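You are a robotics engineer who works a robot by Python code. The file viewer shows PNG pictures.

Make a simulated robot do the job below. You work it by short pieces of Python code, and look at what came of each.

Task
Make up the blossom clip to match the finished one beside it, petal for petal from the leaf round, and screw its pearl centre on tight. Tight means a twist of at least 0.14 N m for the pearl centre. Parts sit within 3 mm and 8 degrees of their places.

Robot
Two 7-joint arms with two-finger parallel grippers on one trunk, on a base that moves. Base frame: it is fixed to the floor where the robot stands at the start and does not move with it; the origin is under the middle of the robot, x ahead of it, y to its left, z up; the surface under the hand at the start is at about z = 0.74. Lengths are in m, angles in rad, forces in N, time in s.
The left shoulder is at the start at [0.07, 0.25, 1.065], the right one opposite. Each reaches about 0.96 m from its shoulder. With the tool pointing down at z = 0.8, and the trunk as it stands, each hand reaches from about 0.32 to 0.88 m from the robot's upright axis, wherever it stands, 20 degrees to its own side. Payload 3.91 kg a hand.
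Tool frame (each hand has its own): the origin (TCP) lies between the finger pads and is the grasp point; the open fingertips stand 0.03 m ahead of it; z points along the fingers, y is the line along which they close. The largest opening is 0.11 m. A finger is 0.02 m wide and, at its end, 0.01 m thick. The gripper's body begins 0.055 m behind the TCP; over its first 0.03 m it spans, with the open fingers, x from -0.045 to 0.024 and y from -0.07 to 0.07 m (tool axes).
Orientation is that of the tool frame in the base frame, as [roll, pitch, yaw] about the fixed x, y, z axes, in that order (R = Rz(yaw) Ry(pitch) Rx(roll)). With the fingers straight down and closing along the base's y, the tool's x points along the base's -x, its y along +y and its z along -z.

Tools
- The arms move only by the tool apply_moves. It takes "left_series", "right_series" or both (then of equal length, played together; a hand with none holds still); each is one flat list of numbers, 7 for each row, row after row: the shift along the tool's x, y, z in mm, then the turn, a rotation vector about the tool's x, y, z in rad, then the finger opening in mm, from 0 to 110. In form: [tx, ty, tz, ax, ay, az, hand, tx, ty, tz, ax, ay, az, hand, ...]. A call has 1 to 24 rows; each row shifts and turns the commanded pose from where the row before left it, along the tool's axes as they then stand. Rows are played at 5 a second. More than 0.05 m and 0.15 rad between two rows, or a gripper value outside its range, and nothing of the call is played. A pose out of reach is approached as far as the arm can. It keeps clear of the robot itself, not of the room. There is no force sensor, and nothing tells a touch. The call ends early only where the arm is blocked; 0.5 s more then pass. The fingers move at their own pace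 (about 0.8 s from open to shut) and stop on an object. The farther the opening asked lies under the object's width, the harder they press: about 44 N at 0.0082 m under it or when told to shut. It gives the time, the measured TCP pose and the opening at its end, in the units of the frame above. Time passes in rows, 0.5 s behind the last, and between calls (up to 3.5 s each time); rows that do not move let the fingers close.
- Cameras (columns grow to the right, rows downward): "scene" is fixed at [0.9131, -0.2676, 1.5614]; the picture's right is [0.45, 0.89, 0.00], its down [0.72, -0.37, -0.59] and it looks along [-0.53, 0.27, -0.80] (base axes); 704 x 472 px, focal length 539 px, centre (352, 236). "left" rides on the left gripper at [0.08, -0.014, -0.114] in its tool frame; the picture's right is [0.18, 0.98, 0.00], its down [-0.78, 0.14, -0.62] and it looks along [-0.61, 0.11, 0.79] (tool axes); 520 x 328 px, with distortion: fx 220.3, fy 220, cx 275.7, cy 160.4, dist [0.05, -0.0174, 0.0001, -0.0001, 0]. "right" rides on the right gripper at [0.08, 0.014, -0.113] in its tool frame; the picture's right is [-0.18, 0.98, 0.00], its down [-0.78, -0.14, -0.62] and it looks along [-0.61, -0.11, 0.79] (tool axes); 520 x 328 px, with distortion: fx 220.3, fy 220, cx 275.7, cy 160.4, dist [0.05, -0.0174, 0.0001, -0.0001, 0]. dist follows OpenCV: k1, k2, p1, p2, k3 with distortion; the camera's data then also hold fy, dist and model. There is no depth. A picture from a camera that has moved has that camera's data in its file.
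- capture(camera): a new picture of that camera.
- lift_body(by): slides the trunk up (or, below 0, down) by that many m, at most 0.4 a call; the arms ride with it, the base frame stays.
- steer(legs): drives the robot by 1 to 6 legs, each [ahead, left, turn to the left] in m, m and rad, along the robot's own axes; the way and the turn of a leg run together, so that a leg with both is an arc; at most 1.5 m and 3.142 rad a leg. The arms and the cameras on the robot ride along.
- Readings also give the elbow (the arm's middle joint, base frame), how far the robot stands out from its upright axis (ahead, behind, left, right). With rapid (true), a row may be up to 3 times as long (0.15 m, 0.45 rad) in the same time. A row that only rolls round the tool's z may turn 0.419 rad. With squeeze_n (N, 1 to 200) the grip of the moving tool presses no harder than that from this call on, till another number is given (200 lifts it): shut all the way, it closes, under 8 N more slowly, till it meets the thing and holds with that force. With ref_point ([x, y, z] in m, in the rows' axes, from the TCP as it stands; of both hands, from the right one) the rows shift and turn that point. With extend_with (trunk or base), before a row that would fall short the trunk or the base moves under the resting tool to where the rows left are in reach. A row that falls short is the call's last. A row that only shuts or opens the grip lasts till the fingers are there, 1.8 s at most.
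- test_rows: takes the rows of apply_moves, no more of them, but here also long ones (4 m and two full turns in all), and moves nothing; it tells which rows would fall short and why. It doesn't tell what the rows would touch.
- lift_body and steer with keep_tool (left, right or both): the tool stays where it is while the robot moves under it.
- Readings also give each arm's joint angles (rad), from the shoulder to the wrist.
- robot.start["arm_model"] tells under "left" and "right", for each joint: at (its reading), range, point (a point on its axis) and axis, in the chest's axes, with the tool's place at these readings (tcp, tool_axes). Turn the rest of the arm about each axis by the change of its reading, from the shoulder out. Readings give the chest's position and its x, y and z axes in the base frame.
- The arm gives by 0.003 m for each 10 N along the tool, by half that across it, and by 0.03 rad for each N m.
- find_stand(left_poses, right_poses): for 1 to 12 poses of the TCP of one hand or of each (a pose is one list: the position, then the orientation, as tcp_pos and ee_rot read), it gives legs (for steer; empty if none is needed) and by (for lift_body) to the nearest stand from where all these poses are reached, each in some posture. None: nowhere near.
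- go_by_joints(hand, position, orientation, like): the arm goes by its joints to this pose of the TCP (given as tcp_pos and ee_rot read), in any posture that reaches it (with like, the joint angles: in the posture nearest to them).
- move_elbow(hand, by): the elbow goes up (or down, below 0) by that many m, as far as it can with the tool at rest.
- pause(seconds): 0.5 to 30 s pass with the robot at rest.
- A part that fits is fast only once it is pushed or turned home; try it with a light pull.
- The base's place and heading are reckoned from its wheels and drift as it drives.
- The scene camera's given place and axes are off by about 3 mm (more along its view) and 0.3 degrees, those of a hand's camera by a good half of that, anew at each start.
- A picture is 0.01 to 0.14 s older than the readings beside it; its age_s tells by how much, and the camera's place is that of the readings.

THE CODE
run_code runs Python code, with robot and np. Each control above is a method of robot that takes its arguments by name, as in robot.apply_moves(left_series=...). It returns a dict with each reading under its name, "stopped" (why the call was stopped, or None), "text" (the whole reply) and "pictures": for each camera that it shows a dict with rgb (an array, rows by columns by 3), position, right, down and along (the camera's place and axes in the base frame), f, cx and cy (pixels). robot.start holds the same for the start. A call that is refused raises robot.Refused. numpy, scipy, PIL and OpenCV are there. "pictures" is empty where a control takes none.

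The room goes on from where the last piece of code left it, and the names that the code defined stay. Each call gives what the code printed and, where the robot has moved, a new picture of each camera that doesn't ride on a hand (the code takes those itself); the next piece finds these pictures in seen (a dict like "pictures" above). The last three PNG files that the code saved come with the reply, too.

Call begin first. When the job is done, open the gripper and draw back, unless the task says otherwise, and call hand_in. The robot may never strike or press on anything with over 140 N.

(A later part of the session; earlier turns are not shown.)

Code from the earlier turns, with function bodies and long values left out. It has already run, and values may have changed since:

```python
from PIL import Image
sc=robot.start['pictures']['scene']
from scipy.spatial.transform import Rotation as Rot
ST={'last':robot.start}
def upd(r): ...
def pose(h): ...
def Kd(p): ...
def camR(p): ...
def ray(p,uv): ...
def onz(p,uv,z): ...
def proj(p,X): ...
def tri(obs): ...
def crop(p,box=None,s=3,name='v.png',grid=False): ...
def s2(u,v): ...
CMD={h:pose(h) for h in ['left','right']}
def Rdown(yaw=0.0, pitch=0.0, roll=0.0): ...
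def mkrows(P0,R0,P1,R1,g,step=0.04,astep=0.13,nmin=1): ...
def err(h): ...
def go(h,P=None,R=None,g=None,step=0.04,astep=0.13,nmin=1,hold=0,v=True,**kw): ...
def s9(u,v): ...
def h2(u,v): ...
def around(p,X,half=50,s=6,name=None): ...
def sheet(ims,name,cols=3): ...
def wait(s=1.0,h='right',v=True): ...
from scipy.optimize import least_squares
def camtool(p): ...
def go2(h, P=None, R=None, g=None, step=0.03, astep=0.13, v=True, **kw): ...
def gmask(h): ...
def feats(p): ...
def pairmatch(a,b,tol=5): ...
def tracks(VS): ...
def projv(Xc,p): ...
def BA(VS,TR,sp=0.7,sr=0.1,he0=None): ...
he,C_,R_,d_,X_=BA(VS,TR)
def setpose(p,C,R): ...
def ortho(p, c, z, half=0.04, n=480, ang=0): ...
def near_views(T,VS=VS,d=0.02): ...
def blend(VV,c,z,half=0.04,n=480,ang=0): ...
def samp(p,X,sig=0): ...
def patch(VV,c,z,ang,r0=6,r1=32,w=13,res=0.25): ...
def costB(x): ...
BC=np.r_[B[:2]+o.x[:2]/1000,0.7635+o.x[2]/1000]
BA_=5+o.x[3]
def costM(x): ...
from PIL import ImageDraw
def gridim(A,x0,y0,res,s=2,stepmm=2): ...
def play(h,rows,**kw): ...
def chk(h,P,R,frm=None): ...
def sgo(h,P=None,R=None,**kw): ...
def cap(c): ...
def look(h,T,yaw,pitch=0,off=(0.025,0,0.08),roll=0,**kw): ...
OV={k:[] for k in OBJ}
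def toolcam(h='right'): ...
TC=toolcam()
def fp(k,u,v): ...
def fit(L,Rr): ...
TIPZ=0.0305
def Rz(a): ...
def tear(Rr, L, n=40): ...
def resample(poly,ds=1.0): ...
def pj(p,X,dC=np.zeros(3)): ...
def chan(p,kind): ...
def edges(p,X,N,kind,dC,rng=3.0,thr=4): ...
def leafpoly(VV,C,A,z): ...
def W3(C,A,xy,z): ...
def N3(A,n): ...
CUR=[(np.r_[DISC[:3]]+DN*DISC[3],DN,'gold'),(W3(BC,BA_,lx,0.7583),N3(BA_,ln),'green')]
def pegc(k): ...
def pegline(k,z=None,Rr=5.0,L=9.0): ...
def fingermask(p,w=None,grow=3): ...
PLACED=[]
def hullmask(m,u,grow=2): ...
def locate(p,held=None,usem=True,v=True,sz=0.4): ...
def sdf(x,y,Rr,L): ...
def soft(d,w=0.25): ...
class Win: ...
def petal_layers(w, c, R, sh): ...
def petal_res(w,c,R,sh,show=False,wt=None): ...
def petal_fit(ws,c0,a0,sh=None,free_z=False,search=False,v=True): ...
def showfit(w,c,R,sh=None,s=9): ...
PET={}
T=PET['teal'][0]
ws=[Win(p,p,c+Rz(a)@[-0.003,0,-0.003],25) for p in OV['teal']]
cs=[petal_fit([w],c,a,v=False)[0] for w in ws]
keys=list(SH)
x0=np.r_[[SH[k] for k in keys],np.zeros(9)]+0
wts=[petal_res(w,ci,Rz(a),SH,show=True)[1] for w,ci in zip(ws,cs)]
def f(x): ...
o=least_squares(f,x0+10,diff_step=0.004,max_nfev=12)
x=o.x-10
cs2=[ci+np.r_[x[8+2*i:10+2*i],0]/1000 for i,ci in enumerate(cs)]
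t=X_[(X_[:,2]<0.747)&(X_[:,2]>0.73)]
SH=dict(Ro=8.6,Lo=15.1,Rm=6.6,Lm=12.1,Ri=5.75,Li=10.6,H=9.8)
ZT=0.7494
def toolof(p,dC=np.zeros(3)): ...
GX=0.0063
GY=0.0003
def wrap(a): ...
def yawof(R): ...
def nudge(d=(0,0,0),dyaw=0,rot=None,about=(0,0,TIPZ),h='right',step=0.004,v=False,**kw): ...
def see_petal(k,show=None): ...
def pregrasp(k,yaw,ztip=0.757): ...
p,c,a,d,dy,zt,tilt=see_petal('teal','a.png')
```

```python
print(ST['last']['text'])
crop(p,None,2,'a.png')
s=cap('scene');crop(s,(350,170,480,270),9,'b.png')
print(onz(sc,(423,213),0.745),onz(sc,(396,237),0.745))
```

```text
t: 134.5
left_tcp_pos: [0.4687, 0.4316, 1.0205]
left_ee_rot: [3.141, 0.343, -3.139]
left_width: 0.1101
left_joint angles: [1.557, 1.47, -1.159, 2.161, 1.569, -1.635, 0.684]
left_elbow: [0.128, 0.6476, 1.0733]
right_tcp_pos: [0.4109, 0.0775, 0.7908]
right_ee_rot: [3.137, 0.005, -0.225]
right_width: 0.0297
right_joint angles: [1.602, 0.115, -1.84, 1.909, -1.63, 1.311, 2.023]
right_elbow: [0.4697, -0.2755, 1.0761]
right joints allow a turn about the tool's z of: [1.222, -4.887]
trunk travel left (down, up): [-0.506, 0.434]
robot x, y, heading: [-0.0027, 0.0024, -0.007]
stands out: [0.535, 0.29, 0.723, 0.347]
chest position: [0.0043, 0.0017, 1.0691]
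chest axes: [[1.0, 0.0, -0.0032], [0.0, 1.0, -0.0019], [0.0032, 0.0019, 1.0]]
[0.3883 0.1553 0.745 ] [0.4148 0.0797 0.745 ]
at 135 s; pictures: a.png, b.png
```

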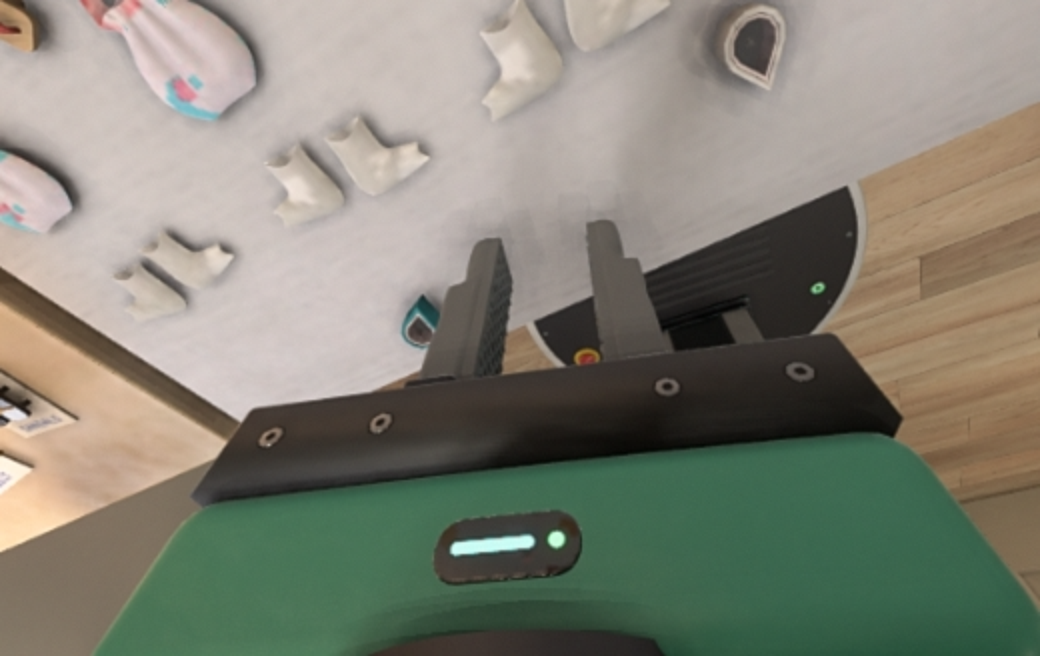

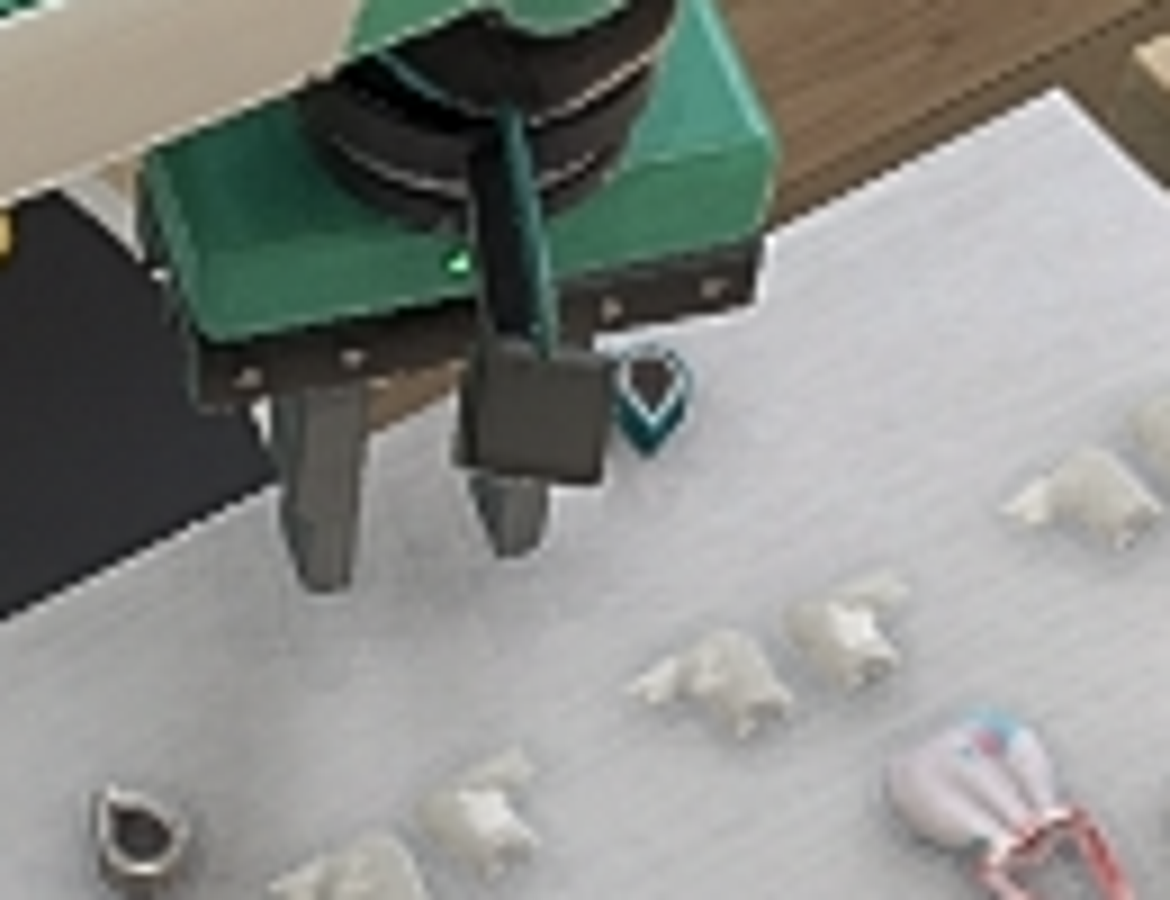

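```python
for uv in [(350+328/9,170+588/9),(350+515/9,170+552/9)]:
    print([onz(sc,np.array(uv)-0.5,z) for z in (0.75,0.76,0.77)])
sgo('right',CMD['right'][0]+[0,0,0.05],step=0.012)
T=onz(p,(421/2,330/2),ZT);print(T)
p=look('right',T,-190,0,off=(0.02,0,0.08),step=0.02)
T=onz(p,proj(p,T)[0],ZT)
w=Win(p,p,T,28,w=p['w']);c,a=petal_fit([w],T,175,search=True)
PET['teal']=(c,a)
sheet([showfit(w,c,Rz(a),s=8),around(p,c,56,4)],'a.png',2)
s=cap('scene')
D=np.abs(s['rgb'].astype(float)-sc['rgb']).mean(-1)
Image.fromarray(np.clip(D*4,0,255).astype(np.uint8)).resize((1408,944)).save('b.png')
```

```text
[array([0.4049, 0.0633, 0.75  ]), array([0.4111, 0.0592, 0.76  ]), array([0.4174, 0.0551, 0.77  ])]
[array([0.4145, 0.1027, 0.75  ]), array([0.4206, 0.0982, 0.76  ]), array([0.4268, 0.0936, 0.77  ])]
right t 136.4 pos [0.4096 0.0765 0.8387] err mm [ 0.08 -0.38  1.2 ] deg [-0.19  0.34 -0.19] w 0.0297
[0.3916 0.1466 0.7494]
right t 138.4 pos [0.371  0.1483 0.8297] err mm [-0.94 -1.82  0.3 ] deg [0.04 0.05 0.03] w 0.0297
  petal [390.22 148.06 749.4 ] 151.2 rms 10.51
at 139 s; pictures: scene, a.png, b.png
```

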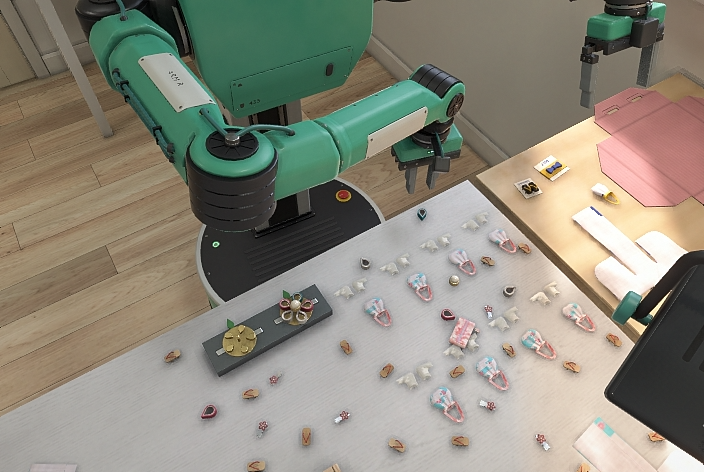

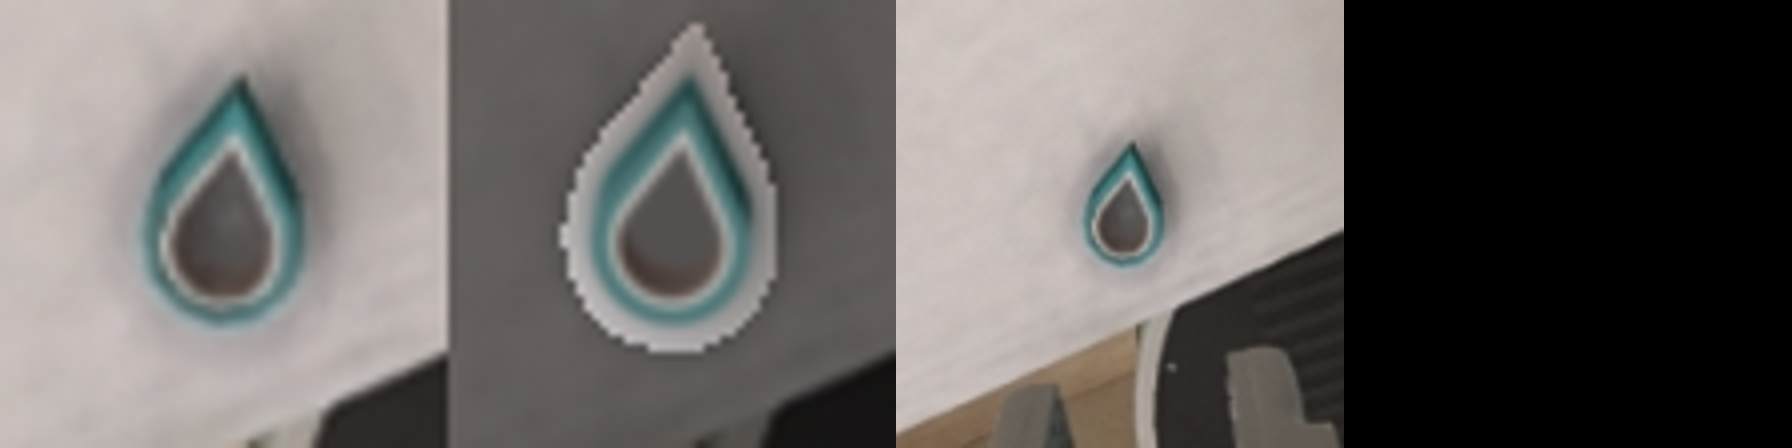

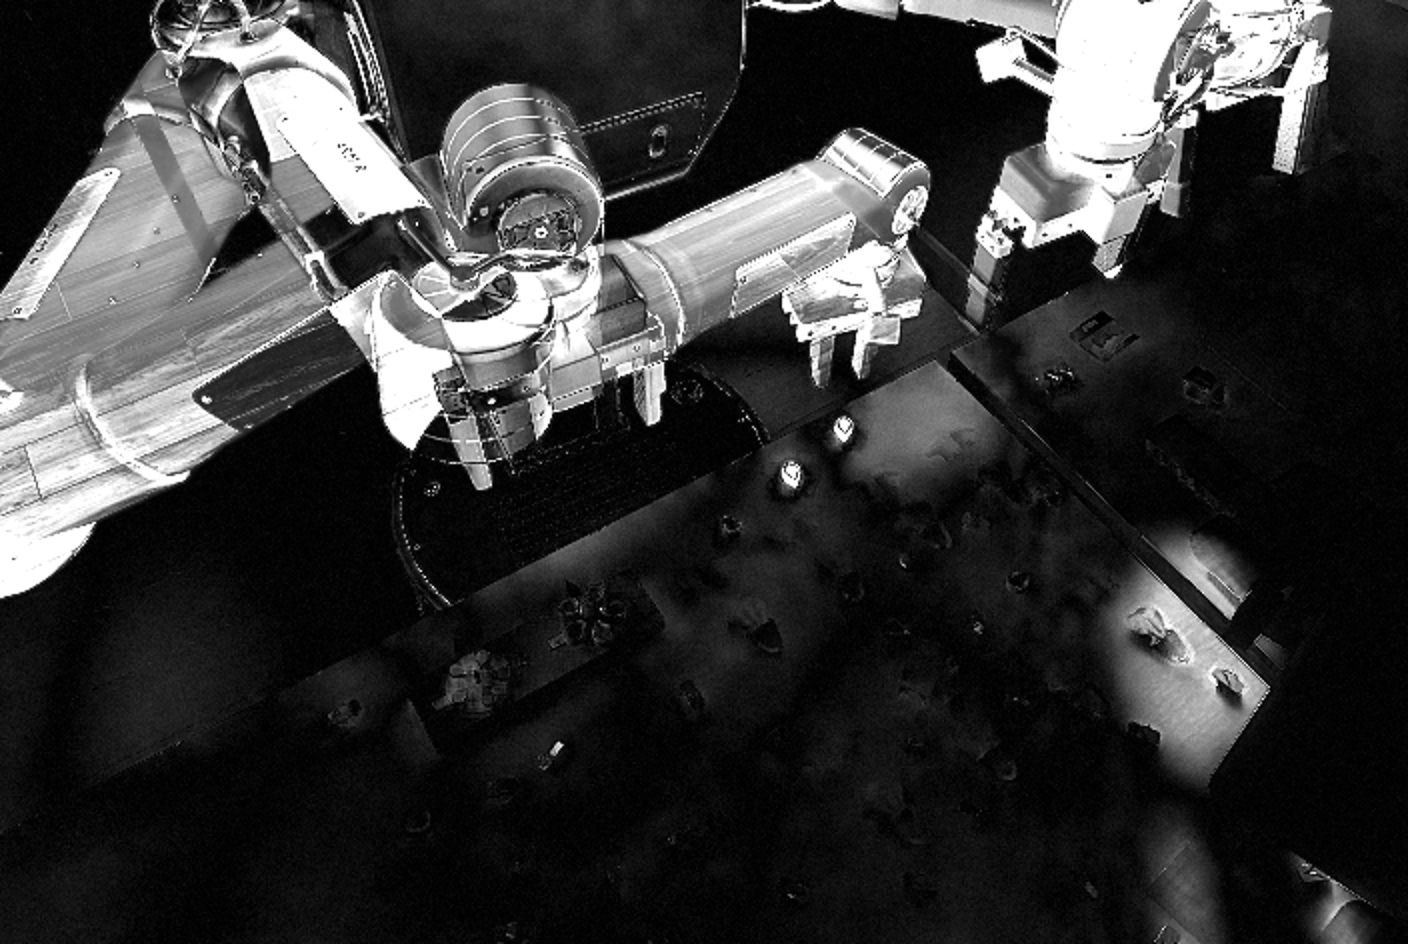

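```python
def pregrasp(k,yaw,ztip=0.757,step=0.012):
    c,a=PET[k];R=Rdown(yaw)
    sgo('right',np.r_[c[:2],ztip]-R@[GX,GY,TIPZ],R,g=30,step=step)
pregrasp('teal',-208.8,0.78)
p,c,a,d,dy,zt,tilt=see_petal('teal','a.png')
if np.linalg.norm(d)<0.005 and abs(dy)<5:
    nudge(d+[0,0,0.760-zt],dy,rot=tilt,v=True)
    p,c,a,d,dy,zt,tilt=see_petal('teal','b.png')
```

```text
right t 140.4 pos [0.3834 0.1514 0.8104] err mm [-1.45  0.05 -0.1 ] deg [ 0.24  0.   -0.31] w 0.0297
  petal [391.38 148.02 749.4 ] 151.6 in tool [ 8.54 -1.02 61.81] dyaw 0.7 tipz 780.72 tilt [-0.18  0.01  0.  ]
right t 142.3 pos [0.3853 0.1498 0.7908] err mm [-2.16 -1.72  1.02] deg [ 0.05  0.06 -0.24] w 0.0297
  petal [390.38 148.19 749.4 ] 151.3 in tool [ 5.39 -0.13 41.07] dyaw -0.4 tipz 759.97 tilt [ 0.16 -0.11  0.  ]
at 142 s; pictures: scene, a.png, b.png
```

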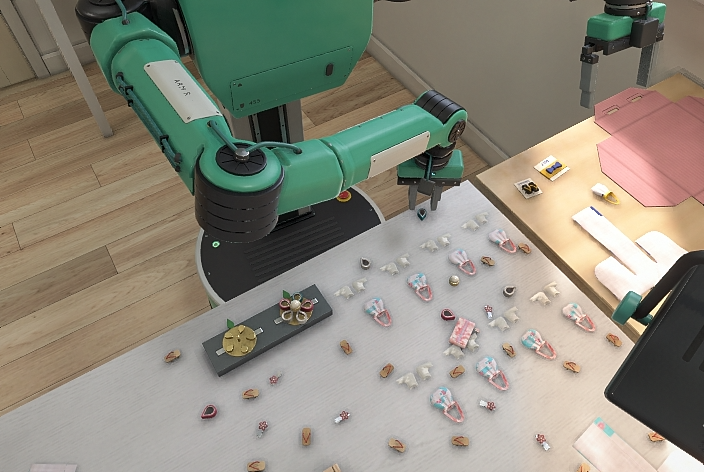

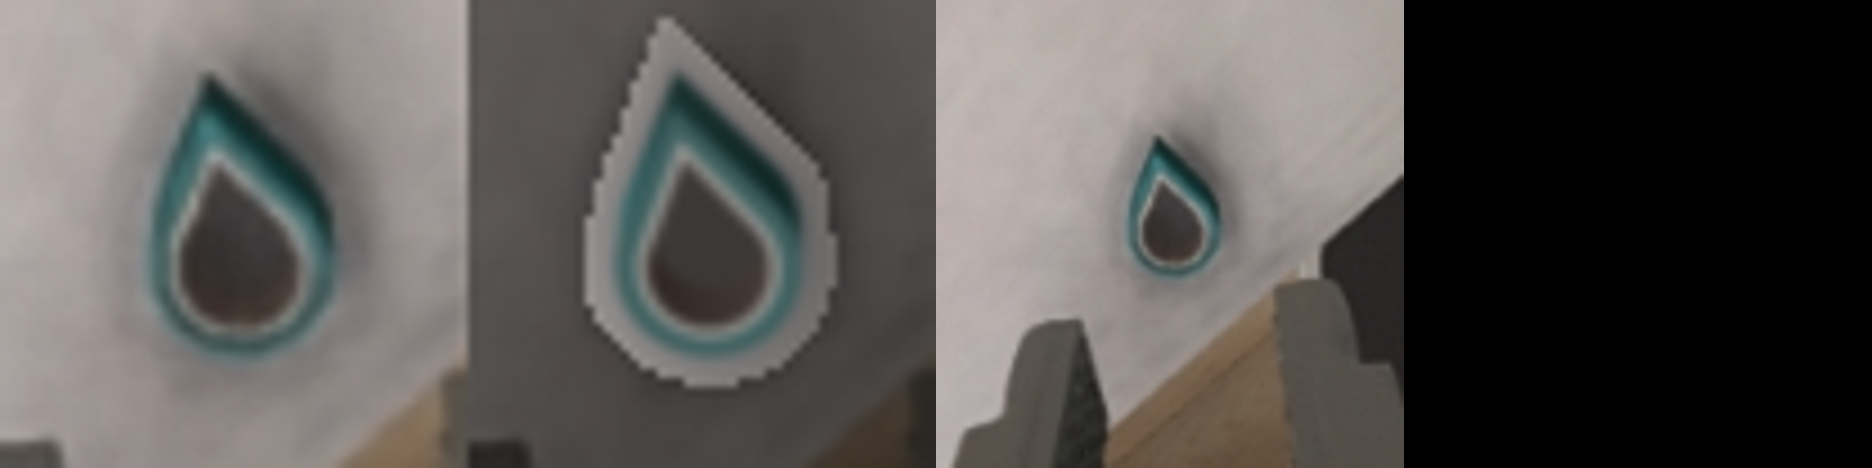

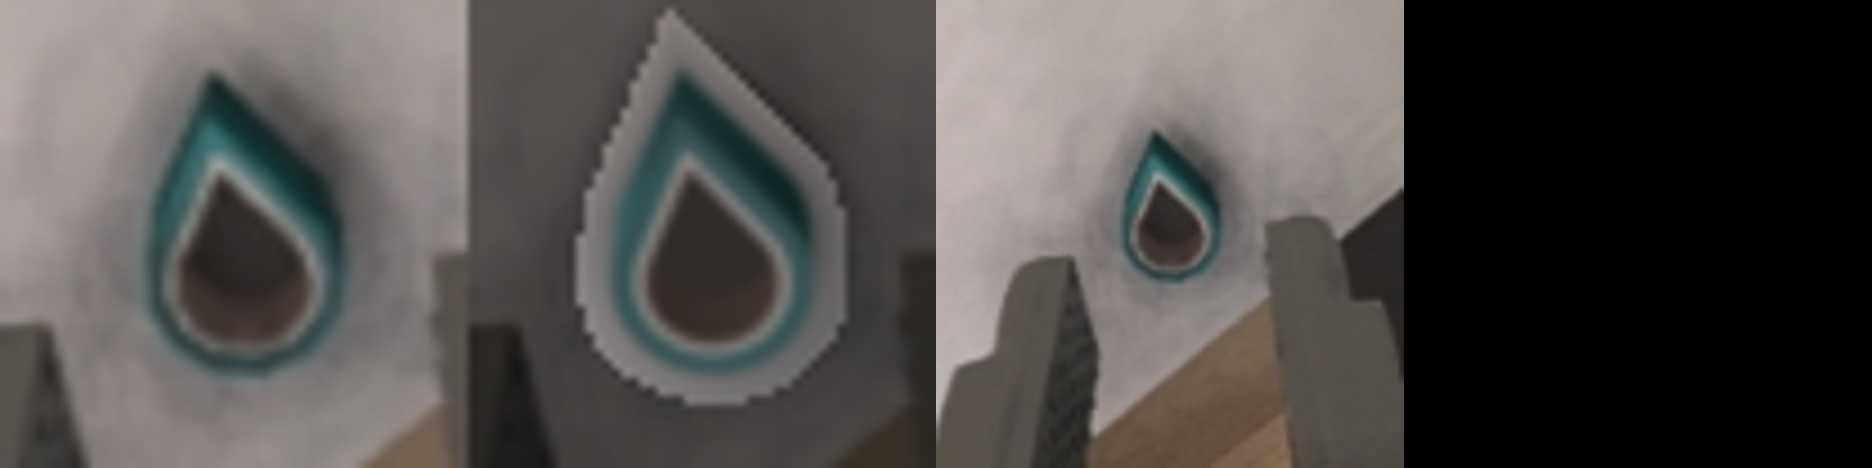

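```python
nudge(d+[0,0,0.749-zt],dy,step=0.003,v=True)
p,c,a,d,dy,zt,tilt=see_petal('teal')
nudge(d*0.7+[0,0,0.7428-zt],dy*0.5,step=0.002,v=True)
p,c,a,d,dy,zt,tilt=see_petal('teal','b.png')
```

```text
right t 143.4 pos [0.3877 0.1496 0.7793] err mm [ 0.84 -2.73  0.5 ] deg [ 0.13  0.21 -0.41] w 0.0297
  petal [391.53 147.56 749.4 ] 151.2 in tool [ 4.81  0.71 29.63] dyaw 0.0 tipz 748.54 tilt [ 0.12 -0.15  0.  ]
right t 144.3 pos [0.3847 0.1506 0.7726] err mm [-1.11 -1.98 -0.47] deg [ 0.08  0.11 -0.26] w 0.0297
  petal [390.84 148.16 749.4 ] 151.2 in tool [ 7.7  -0.11 22.98] dyaw -0.1 tipz 741.89 tilt [ 0.13 -0.13  0.  ]
at 144 s; pictures: scene, b.png
```

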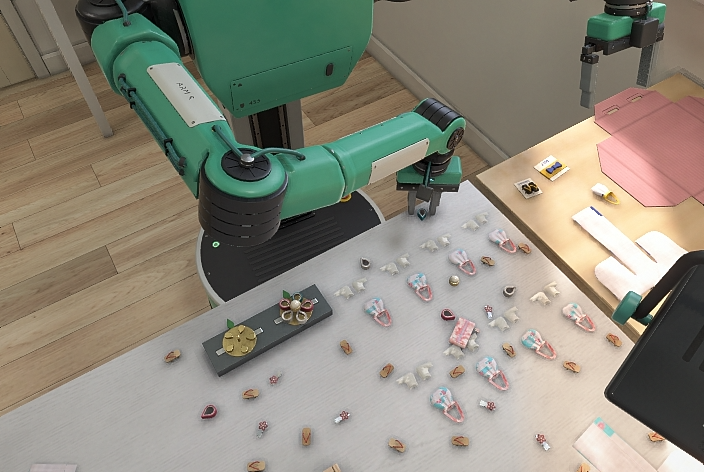

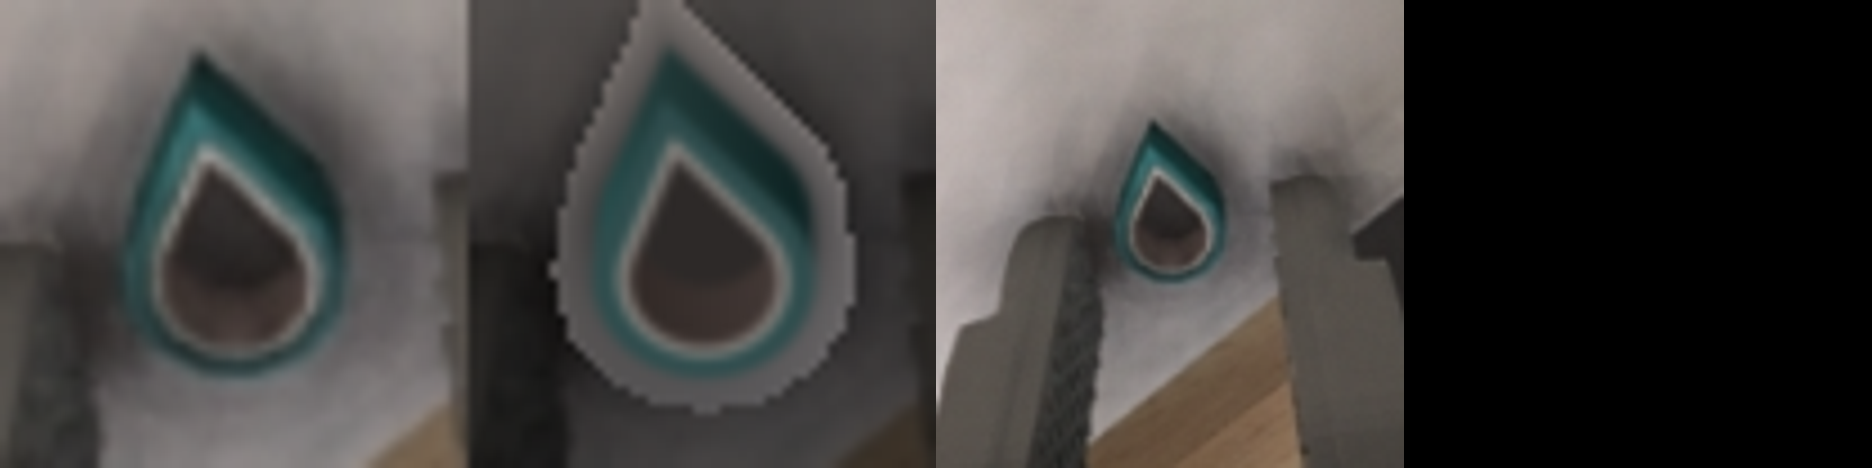

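```python
Rt=CMD['right'][1]
def tst(dt):
    nudge(Rt@np.array(dt)/1000)
    print(dt,np.round(Rt.T@err('right')[0],2),end='');return see_petal('teal')
for dt in [(0,0,0),(0,0,0),(0.5,0,0),(0.5,0,0),(0.5,0,0),(0.5,0,0),(-0.5,0,0),(-0.5,0,0),(0,0.5,0),(0,0.5,0),(0,-0.5,0),(0,-0.5,0)]:
    o=tst(dt)
```

```text
(0, 0, 0) [0.1  2.31 0.17]  petal [390.91 148.09 749.4 ] 151.3 in tool [ 7.65 -0.09 23.28] dyaw -0.0 tipz 742.19 tilt [ 0.12 -0.13  0.  ]
(0, 0, 0) [0.28 2.21 0.07]  petal [390.88 148.14 749.4 ] 151.3 in tool [ 7.36  0.02 23.38] dyaw 0.1 tipz 742.29 tilt [ 0.11 -0.08  0.  ]
(0.5, 0, 0) [-0.27  0.65 -0.13]  petal [390.77 148.02 749.4 ] 151.3 in tool [ 6.5   1.15 24.08] dyaw 0.1 tipz 742.97 tilt [ 0.12 -0.04  0.  ]
(0.5, 0, 0) [ 0.17  1.97 -1.13]  petal [390.39 147.83 749.4 ] 151.5 in tool [ 4.98  0.47 24.47] dyaw 0.2 tipz 743.37 tilt [ 0.16 -0.07  0.  ]
(0.5, 0, 0) [-0.47  1.92 -1.13]  petal [390.26 147.63 749.4 ] 151.6 in tool [ 5.13  0.77 24.52] dyaw 0.4 tipz 743.42 tilt [ 0.17 -0.07  0.  ]
(0.5, 0, 0) [ 0.42  1.97 -0.02]  petal [391.18 147.5  749.4 ] 151.8 in tool [ 5.03 -0.12 24.28] dyaw 0.5 tipz 743.19 tilt [ 0.17 -0.12  0.  ]
(-0.5, 0, 0) [ 0.38  1.8  -0.13]  petal [391.24 147.57 749.4 ] 151.4 in tool [ 5.61 -0.12 24.38] dyaw 0.2 tipz 743.28 tilt [ 0.17 -0.12  0.  ]
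(-0.5, 0, 0) [ 0.79  1.85 -0.23]  petal [391.24 147.58 749.4 ] 151.6 in tool [ 5.66 -0.11 24.43] dyaw 0.4 tipz 743.33 tilt [ 0.19 -0.09  0.  ]
(0, 0.5, 0) [ 0.79  1.35 -0.23]  petal [391.23 147.59 749.4 ] 151.6 in tool [ 5.65 -0.1  24.43] dyaw 0.3 tipz 743.33 tilt [ 0.19 -0.09  0.  ]
(0, 0.5, 0) [ 0.95  1.79 -0.62]  petal [390.38 147.76 749.4 ] 151.6 in tool [ 4.93 -0.07 24.18] dyaw 0.3 tipz 743.09 tilt [ 0.18 -0.14  0.  ]
(0, -0.5, 0) [ 0.95  2.29 -0.72]  petal [390.34 147.83 749.4 ] 151.6 in tool [ 4.89 -0.09 24.28] dyaw 0.3 tipz 743.19 tilt [ 0.13 -0.18  0.  ]
(0, -0.5, 0) [ 0.29  1.56 -0.23]  petal [390.31 147.76 749.4 ] 151.6 in tool [ 5.27  0.96 24.86] dyaw 0.3 tipz 743.76 tilt [ 0.13 -0.16  0.  ]
at 151 s; pictures: scene
```

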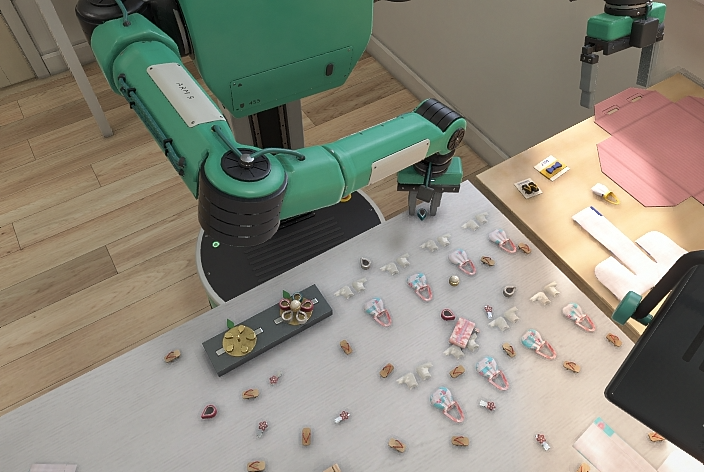

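```python
def lift(by,v=True):
    r=upd(robot.lift_body(by=float(by)))
    for h in CMD:CMD[h]=(CMD[h][0]+[0,0,by],CMD[h][1])
    if v:print('lift',by,'t',r['t'],'chest',r['chest position'],'pos',pose('right')[0],'err',np.round(err('right')[0],2),r['stopped'])
    return r
wait(1);o=see_petal('teal')
lift(0.005);o=see_petal('teal')
wait(1);o=see_petal('teal')
lift(-0.003);o=see_petal('teal')
lift(-0.002);o=see_petal('teal')
lift(-0.001);o=see_petal('teal')
nudge();o=see_petal('teal')
```

```text
wait t 151.6 pos [0.3861 0.1506 0.7733] err [-0.59 -1.5   0.23] [-0.05  0.11 -0.2 ] w 0.0297 chest [0.0043, 0.002, 1.0693]
  petal [390.32 147.67 749.4 ] 151.7 in tool [ 5.38  0.92 24.82] dyaw 0.4 tipz 743.72 tilt [ 0.19 -0.16  0.  ]
lift 0.005 t 152.4 chest [0.0036, 0.0021, 1.0729] pos [0.3875 0.151  0.7792] err [ 0.81 -1.1   1.13] None
  petal [391.76 147.5  749.4 ] 151.9 in tool [ 4.85  0.98 29.33] dyaw 0.7 tipz 748.23 tilt [ 0.16 -0.13  0.  ]
  wait t 153.4 pos [0.3864 0.1513 0.7793] err [-0.29 -0.8   1.23] [ 0.03  0.14 -0.38] w 0.0297 chest [0.0035, 0.002, 1.0729]
  petal [390.95 148.   749.4 ] 151.6 in tool [ 5.6   0.79 29.46] dyaw 0.3 tipz 748.36 tilt [ 0.16 -0.13  0.  ]
lift -0.003 t 154.1 chest [0.0035, 0.002, 1.0729] pos [0.3862 0.1512 0.7758] err [-0.49 -0.9   0.73] None
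  petal [390.35 148.29 749.4 ] 151.4 in tool [ 4.87  0.93 26.96] dyaw 0.2 tipz 745.87 tilt [ 0.1  -0.13  0.  ]
lift -0.002 t 154.9 chest [0.0035, 0.002, 1.0729] pos [0.3858 0.1518 0.7739] err [-0.89 -0.3   0.83] None
  petal [390.34 147.84 749.4 ] 151.7 in tool [ 5.58  0.95 25.14] dyaw 0.5 tipz 744.04 tilt [ 0.15 -0.15  0.  ]
lift -0.001 t 155.7 chest [0.0041, 0.0027, 1.0685] pos [0.3866 0.1497 0.7738] err [-0.09 -2.4   1.73] None
  petal [389.37 147.71 749.4 ] 149.9 in tool [ 3.57  0.84 23.82] dyaw -1.4 tipz 742.72 tilt [ 0.18 -0.11  0.  ]
  petal [389.37 147.71 749.4 ] 150.1 in tool [ 3.54  0.97 23.63] dyaw -1.2 tipz 742.53 tilt [ 0.18 -0.11  0.  ]
at 156 s; pictures: scene
```

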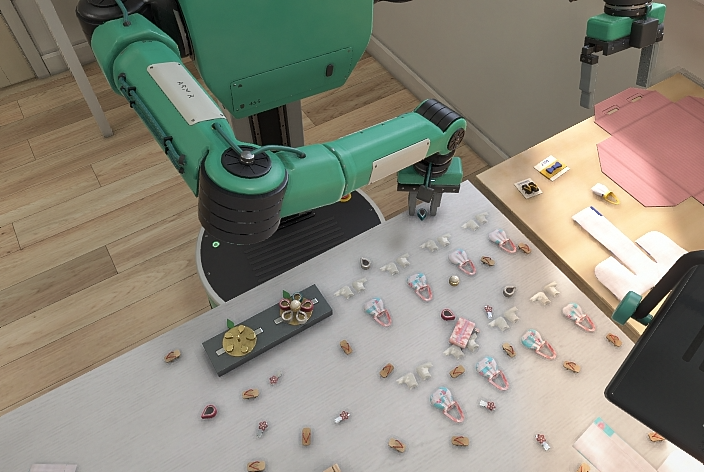

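```python
p,c,a,d,dy,zt,tilt=see_petal('teal','a.png')
nudge(d*0.8,0,step=0.001,v=True);wait(1)
p,c,a,d,dy,zt,tilt=see_petal('teal','b.png')
```

```text
petal [389.35 147.69 749.4 ] 150.3 in tool [ 3.53  1.   23.63] dyaw -1.0 tipz 742.53 tilt [ 0.18 -0.11  0.  ]
right t 157.1 pos [0.3841 0.1518 0.7733] err mm [-0.38 -0.87  1.23] deg [ 0.    0.09 -0.26] w 0.0297
  wait t 158.1 pos [0.3841 0.1518 0.7732] err [-0.38 -0.87  1.13] [ 0.    0.09 -0.26] w 0.0297 chest [0.0041, 0.0028, 1.0685]
  petal [390.92 147.93 749.4 ] 151.6 in tool [ 7.89  0.12 23.94] dyaw 0.3 tipz 742.84 tilt [ 0.17 -0.12  0.  ]
at 158 s; pictures: scene, a.png, b.png
```

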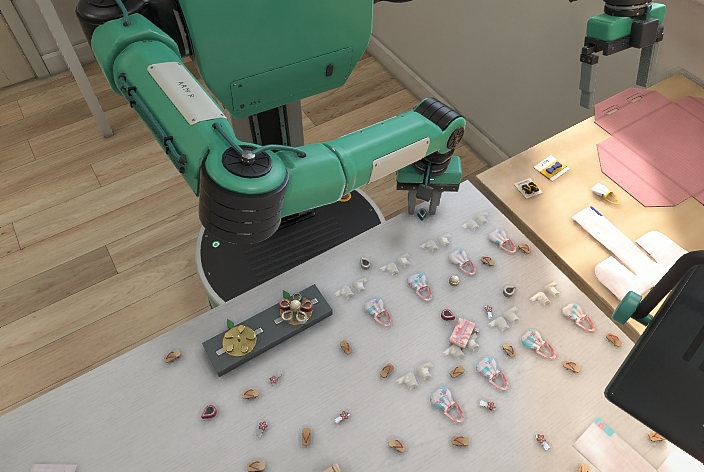

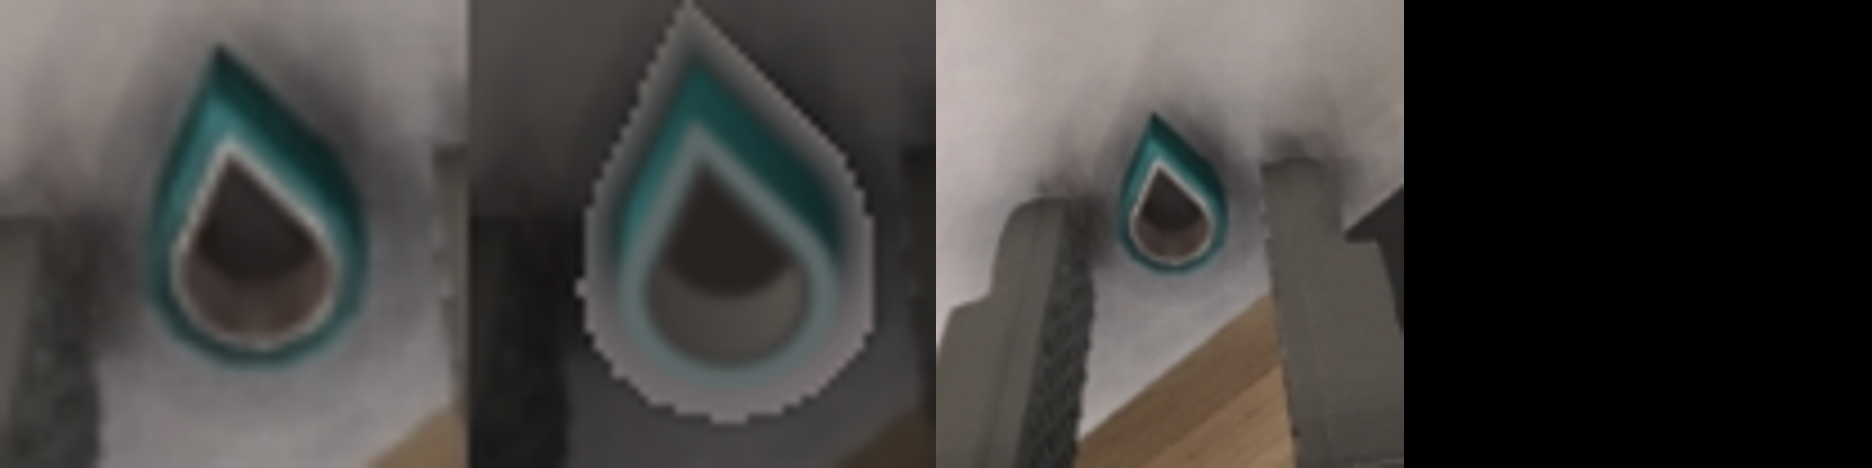

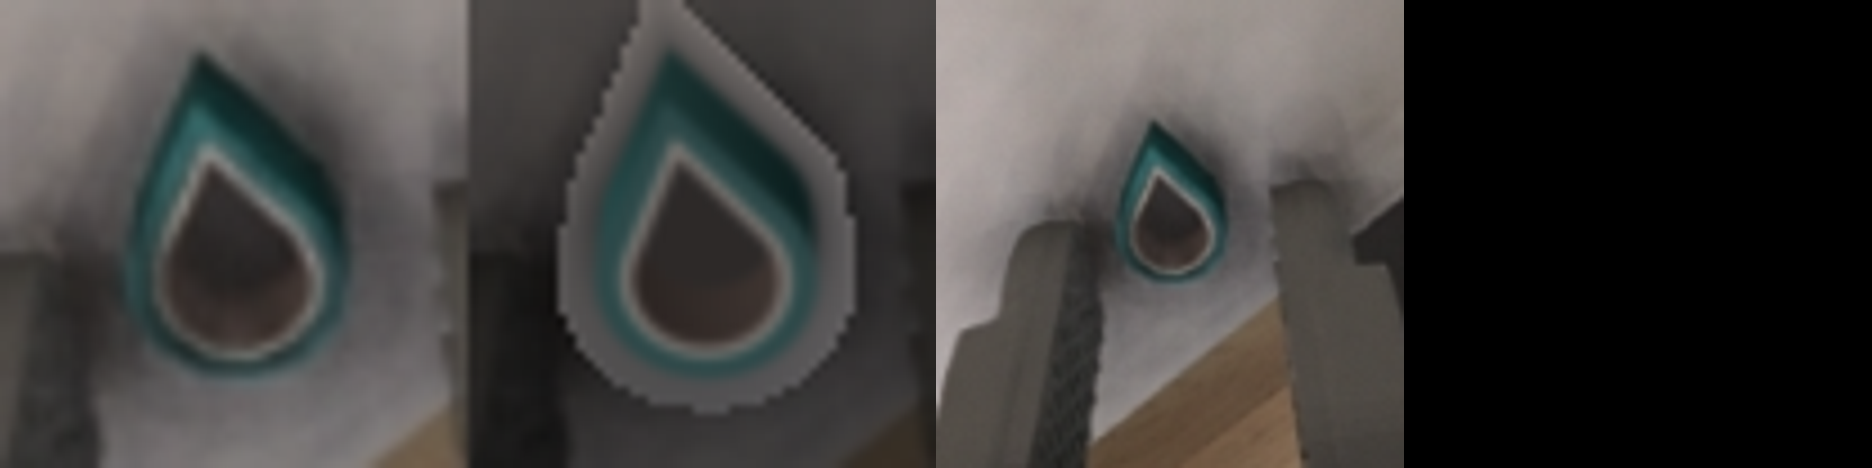

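```python
def petal_fit2(w,c0,a0,rng=2.4,arng=0,Rf=None):
    Rf=Rf or (lambda a:Rz(a))
    wt=(w.ok.ravel()&(w.down(petal_layers(w,c0,Rf(a0),SH)[1]).ravel()<4.5)).astype(float)
    best=[]
    g=np.arange(-rng,rng+0.01,0.8)
    for a in a0+np.arange(-arng,arng+1,8):
        for dx in g:
            for dy in g:
                c=c0+[dx/1000,dy/1000,0];best.append((np.sum(petal_res(w,c,Rf(a),SH,wt=wt)**2),tuple(c),a))
    _,c0,a0=min(best);c0=np.array(c0)
    for it in range(2):
        wt=petal_res(w,c0,Rf(a0),SH,show=True)[1]
        f=lambda x:petal_res(w,c0+np.r_[x[:2],0]/1000,Rf(a0+x[2]*5),SH,wt=wt)
        o=least_squares(lambda y:f(y-10),np.full(3,10.),diff_step=0.005,max_nfev=15);x=o.x-10
        c0=c0+np.r_[x[:2],0]/1000;a0+=x[2]*5
    return c0,a0,np.sqrt(np.sum(o.fun**2)/3/wt.sum())
def see_petal(k,show=None):
    p=cap('right');c,a=PET[k]
    w=Win(p,p,c+Rz(a)@[-0.003,0,-0.003],26,w=p['w'])
    c,a,rms=petal_fit2(w,c,a)
    P,R=toolof(p);q=R.T@(c-P)
    want=P+R@[GX,GY,q[2]];d=c-want
    tilt=np.degrees(np.cross(R[:,2],[0,0,-1]))
    print('  petal',np.round(c*1000,2),round(a,1),'rms',round(rms,1),'in tool',np.round(q*1000,2),'dyaw',round(wrap(a-yawof(R)),1),'tipz',round((P+R@[0,0,TIPZ])[2]*1000,2),'tilt',np.round(tilt,2))
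    if show:sheet([showfit(w,c,Rz(a),s=9),around(p,c,52,4.5)],show,2)
    if rms>17 or np.linalg.norm(c-PET[k][0])>0.004: raise RuntimeError('bad fit')
    return p,c,a,np.r_[d[:2],0],wrap(a-yawof(R)),(P+R@[0,0,TIPZ])[2],tilt
PET['teal']=(np.array([0.3908,0.1479,ZT]),151.5)
for i in range(4):
    nudge(d*0.7,0,step=0.001);wait(0.5,v=False)
    p,c,a,d,dy,zt,tilt=see_petal('teal')
    if np.linalg.norm(d)<0.0008:break
go('right',g=22,hold=1)
go('right',g=0,hold=3,squeeze_n=7);wait(1)
p=cap('right');crop(p,(235,80,315,160),10,'a.png');GZ=(toolof(p)[1].T@(PET['teal'][0]-toolof(p)[0]))[2];print(GZ)
```

```text
petal [390.92 147.39 749.4 ] 151.2 rms 14.1 in tool [ 7.15  0.23 24.32] dyaw -0.1 tipz 743.22 tilt [ 0.18 -0.11  0.  ]
  petal [391.18 147.4  749.4 ] 151.3 rms 13.0 in tool [ 6.33  0.47 23.72] dyaw 0.0 tipz 742.61 tilt [ 0.18 -0.06  0.  ]
right t 161.6 pos [0.3857 0.1503 0.7733] err mm [-0.36 -1.71  1.23] deg [-0.02  0.16 -0.26] w 0.0218
right t 162.9 pos [0.3852 0.1518 0.773 ] err mm [-0.86 -0.21  0.93] deg [-0.09  0.4  -0.32] w 0.0172
  wait t 163.9 pos [0.3852 0.1518 0.773 ] err [-0.86 -0.21  0.93] [-0.09  0.4  -0.32] w 0.0172 chest [0.0041, 0.0028, 1.0685]
0.023526624122257842
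at 164 s; pictures: scene, a.png
```

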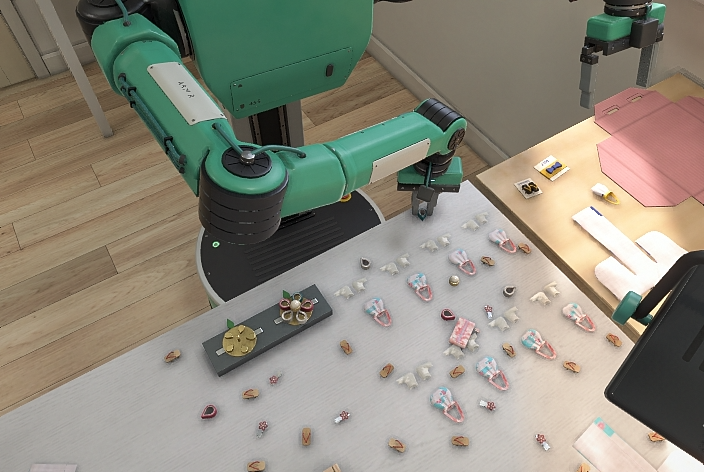

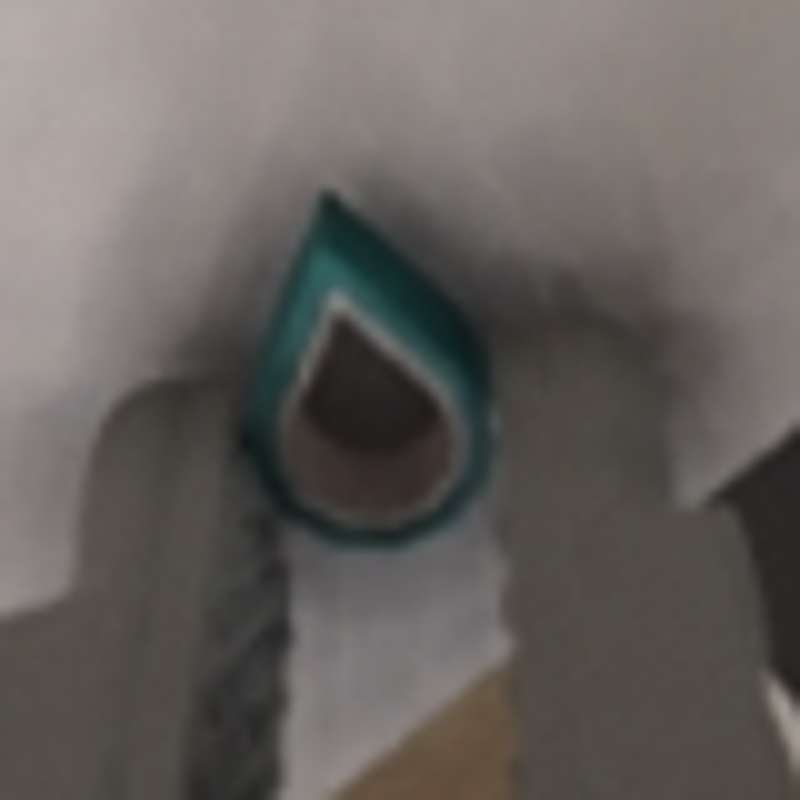

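```python
F0=np.diag([-1.,1,-1])
HELD={'c':np.array([GX,GY,GZ]),'a':0.}
def inhand(show='a.png',p=None,store=True):
    p=p or cap('right');c=HELD['c']
    w=Win(p,TC,c+[0.003,0,0.003],26,w=p['w'])
    c,a,rms=petal_fit2(w,c,HELD['a'],rng=1.6,arng=8,Rf=lambda a:F0@Rz(a))
    print('  inhand',np.round(c*1000,2),round(a,1),'rms',round(rms,1),'w',p['w'])
    if show:sheet([showfit(w,c,F0@Rz(a),s=12)],show)
    if store:HELD.update(c=c,a=a)
    return p
inhand(None,p)
go('right',hold=1,squeeze_n=12)
nudge([0,0,0.012],step=0.004)
sgo('right',CMD['right'][0]+[0.03,-0.06,0.05],step=0.02)
p=inhand()
```

```text
inhand [ 4.48  0.23 23.53] 0.2 rms 10.9 w 0.0172
right t 164.4 pos [0.3847 0.1522 0.7732] err mm [-1.36  0.19  1.13] deg [-0.19  0.45 -0.32] w 0.0169
right t 167.5 pos [0.4151 0.09   0.8348] err mm [-0.96 -2.01  0.73] deg [-0.22  0.4  -0.26] w 0.0169
  inhand [ 6.33  0.22 23.53] 0.3 rms 12.3 w 0.0169
at 168 s; pictures: scene, a.png
```

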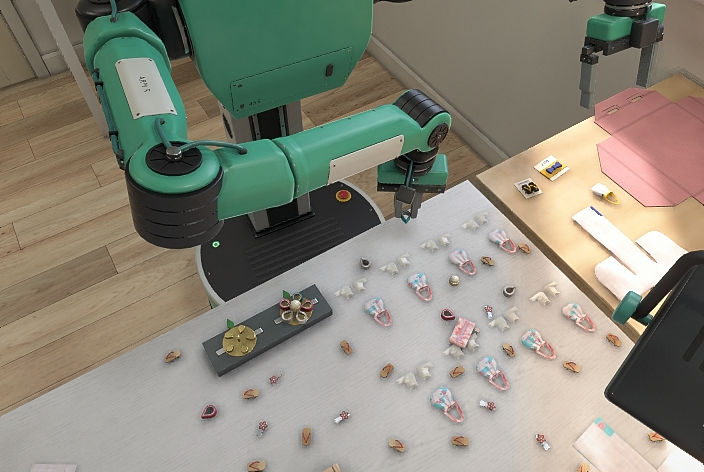

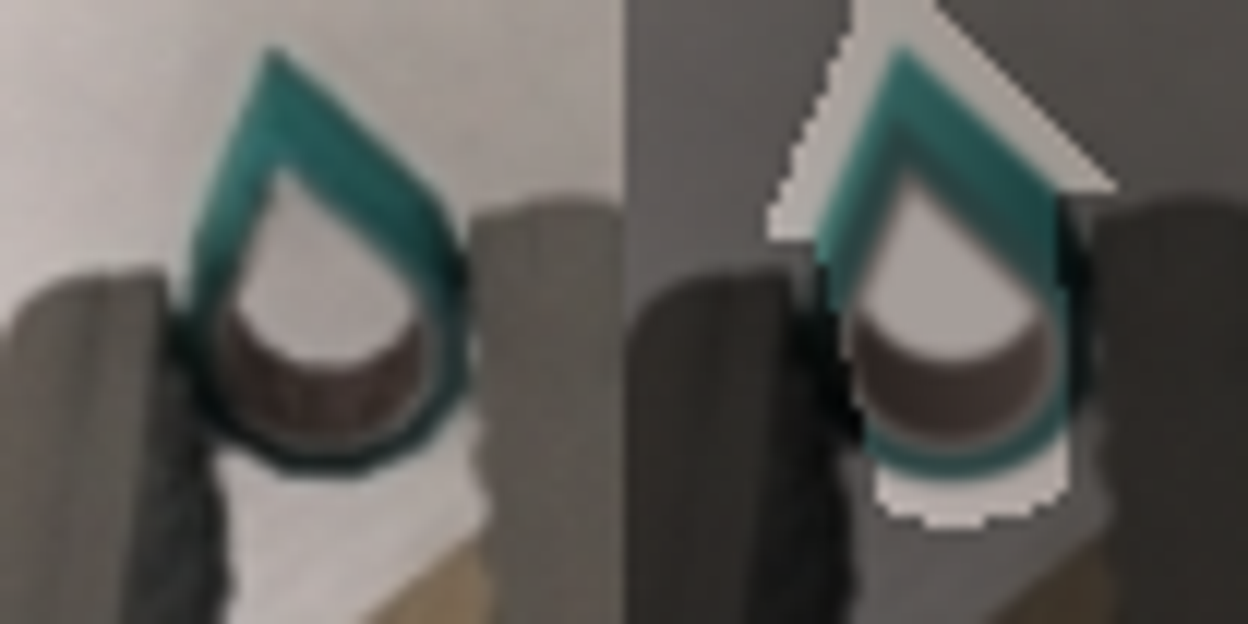

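```python
def heldpts(Rr=8.6,L=15.1,top=True):
    c=HELD['c'];R=F0@Rz(HELD['a']);t=tear(Rr,L)/1000
    return c+np.c_[t,np.full(len(t),0 if top else -SH['H']/1000)]@R.T
def overlay(p,lines,ctr,half=55,s=8):
    u,v=np.round(ctr).astype(int);I=crop(p,(u-half,v-half,u+half,v+half),s,None);d=ImageDraw.Draw(I)
    for uv,col in lines:
        q=(np.r_[uv,uv[:1]]-[u-half,v-half]+0.5)*s-0.5
        d.line([tuple(x) for x in q],fill=col,width=1)
    return I
def see_peg(k,show=None,v=True):
    p=cap('right')
    hp=pj(TC,np.r_[heldpts(),heldpts(top=False)])
    dC=locate(p,hp,v=False);p['dC']=dC
    P,R=toolof(p,dC);pc,pa=pegc(k)
    bot=P+R@(HELD['c']+[0,0,SH['H']/1000]);e=pc-bot
    da=wrap(pa-yawof(R)-HELD['a']);tilt=np.degrees(np.cross(R[:,2],[0,0,-1]))
    if v:print('  need(tool xy)',np.round((R.T@e)[:2]*1000,2),'above peg',round(-e[2]*1000,2),'dyaw',round(da,1),'tilt',np.round(tilt[:2],2),'dC',np.round(dC*1000,2),'w',p['w'])
    if show:
        L=[(pj(p,pegline(j),dC),(255,0,0)) for j in range(5) if j not in PLACED]+[(pj(p,CUR[0][0],dC),(0,0,255)),(pj(TC,heldpts(5.75,10.6,False)),(0,255,0))]
        ctr=pj(p,(pc+BC)/2,dC)[0]
        sheet([overlay(p,[],ctr,48),overlay(p,L,ctr,48)],show,2)
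    return p,e,da,tilt
def topeg(k,yaw,above=0.02,step=0.03):
    pc,pa=pegc(k);R=Rdown(yaw-HELD['a'])
    assert abs(wrap(yaw-pa))<1
    sgo('right',pc+[0,0,above]-R@(HELD['c']+[0,0,SH['H']/1000]),R,step=step)
topeg(2,BA_+144-360,0.045)
topeg(2,BA_+144-360,0.015,step=0.008)
p,e,da,tilt=see_peg(2,'a.png')
```

```text
right t 171.6 pos [ 0.4697 -0.2473  0.8436] err mm [-0.46 -1.98  1.23] deg [-0.04  0.22 -0.2 ] w 0.0169
right t 173.3 pos [ 0.4683 -0.2461  0.8134] err mm [-1.86 -0.78  1.03] deg [-0.04  0.22 -0.2 ] w 0.0169
  need(tool xy) [ 1.02 -2.15] above peg 15.8 dyaw 0.2 tilt [ 0.06 -0.18] dC [-0.02  0.42 -0.04] w 0.0169
at 173 s; pictures: scene, a.png
```

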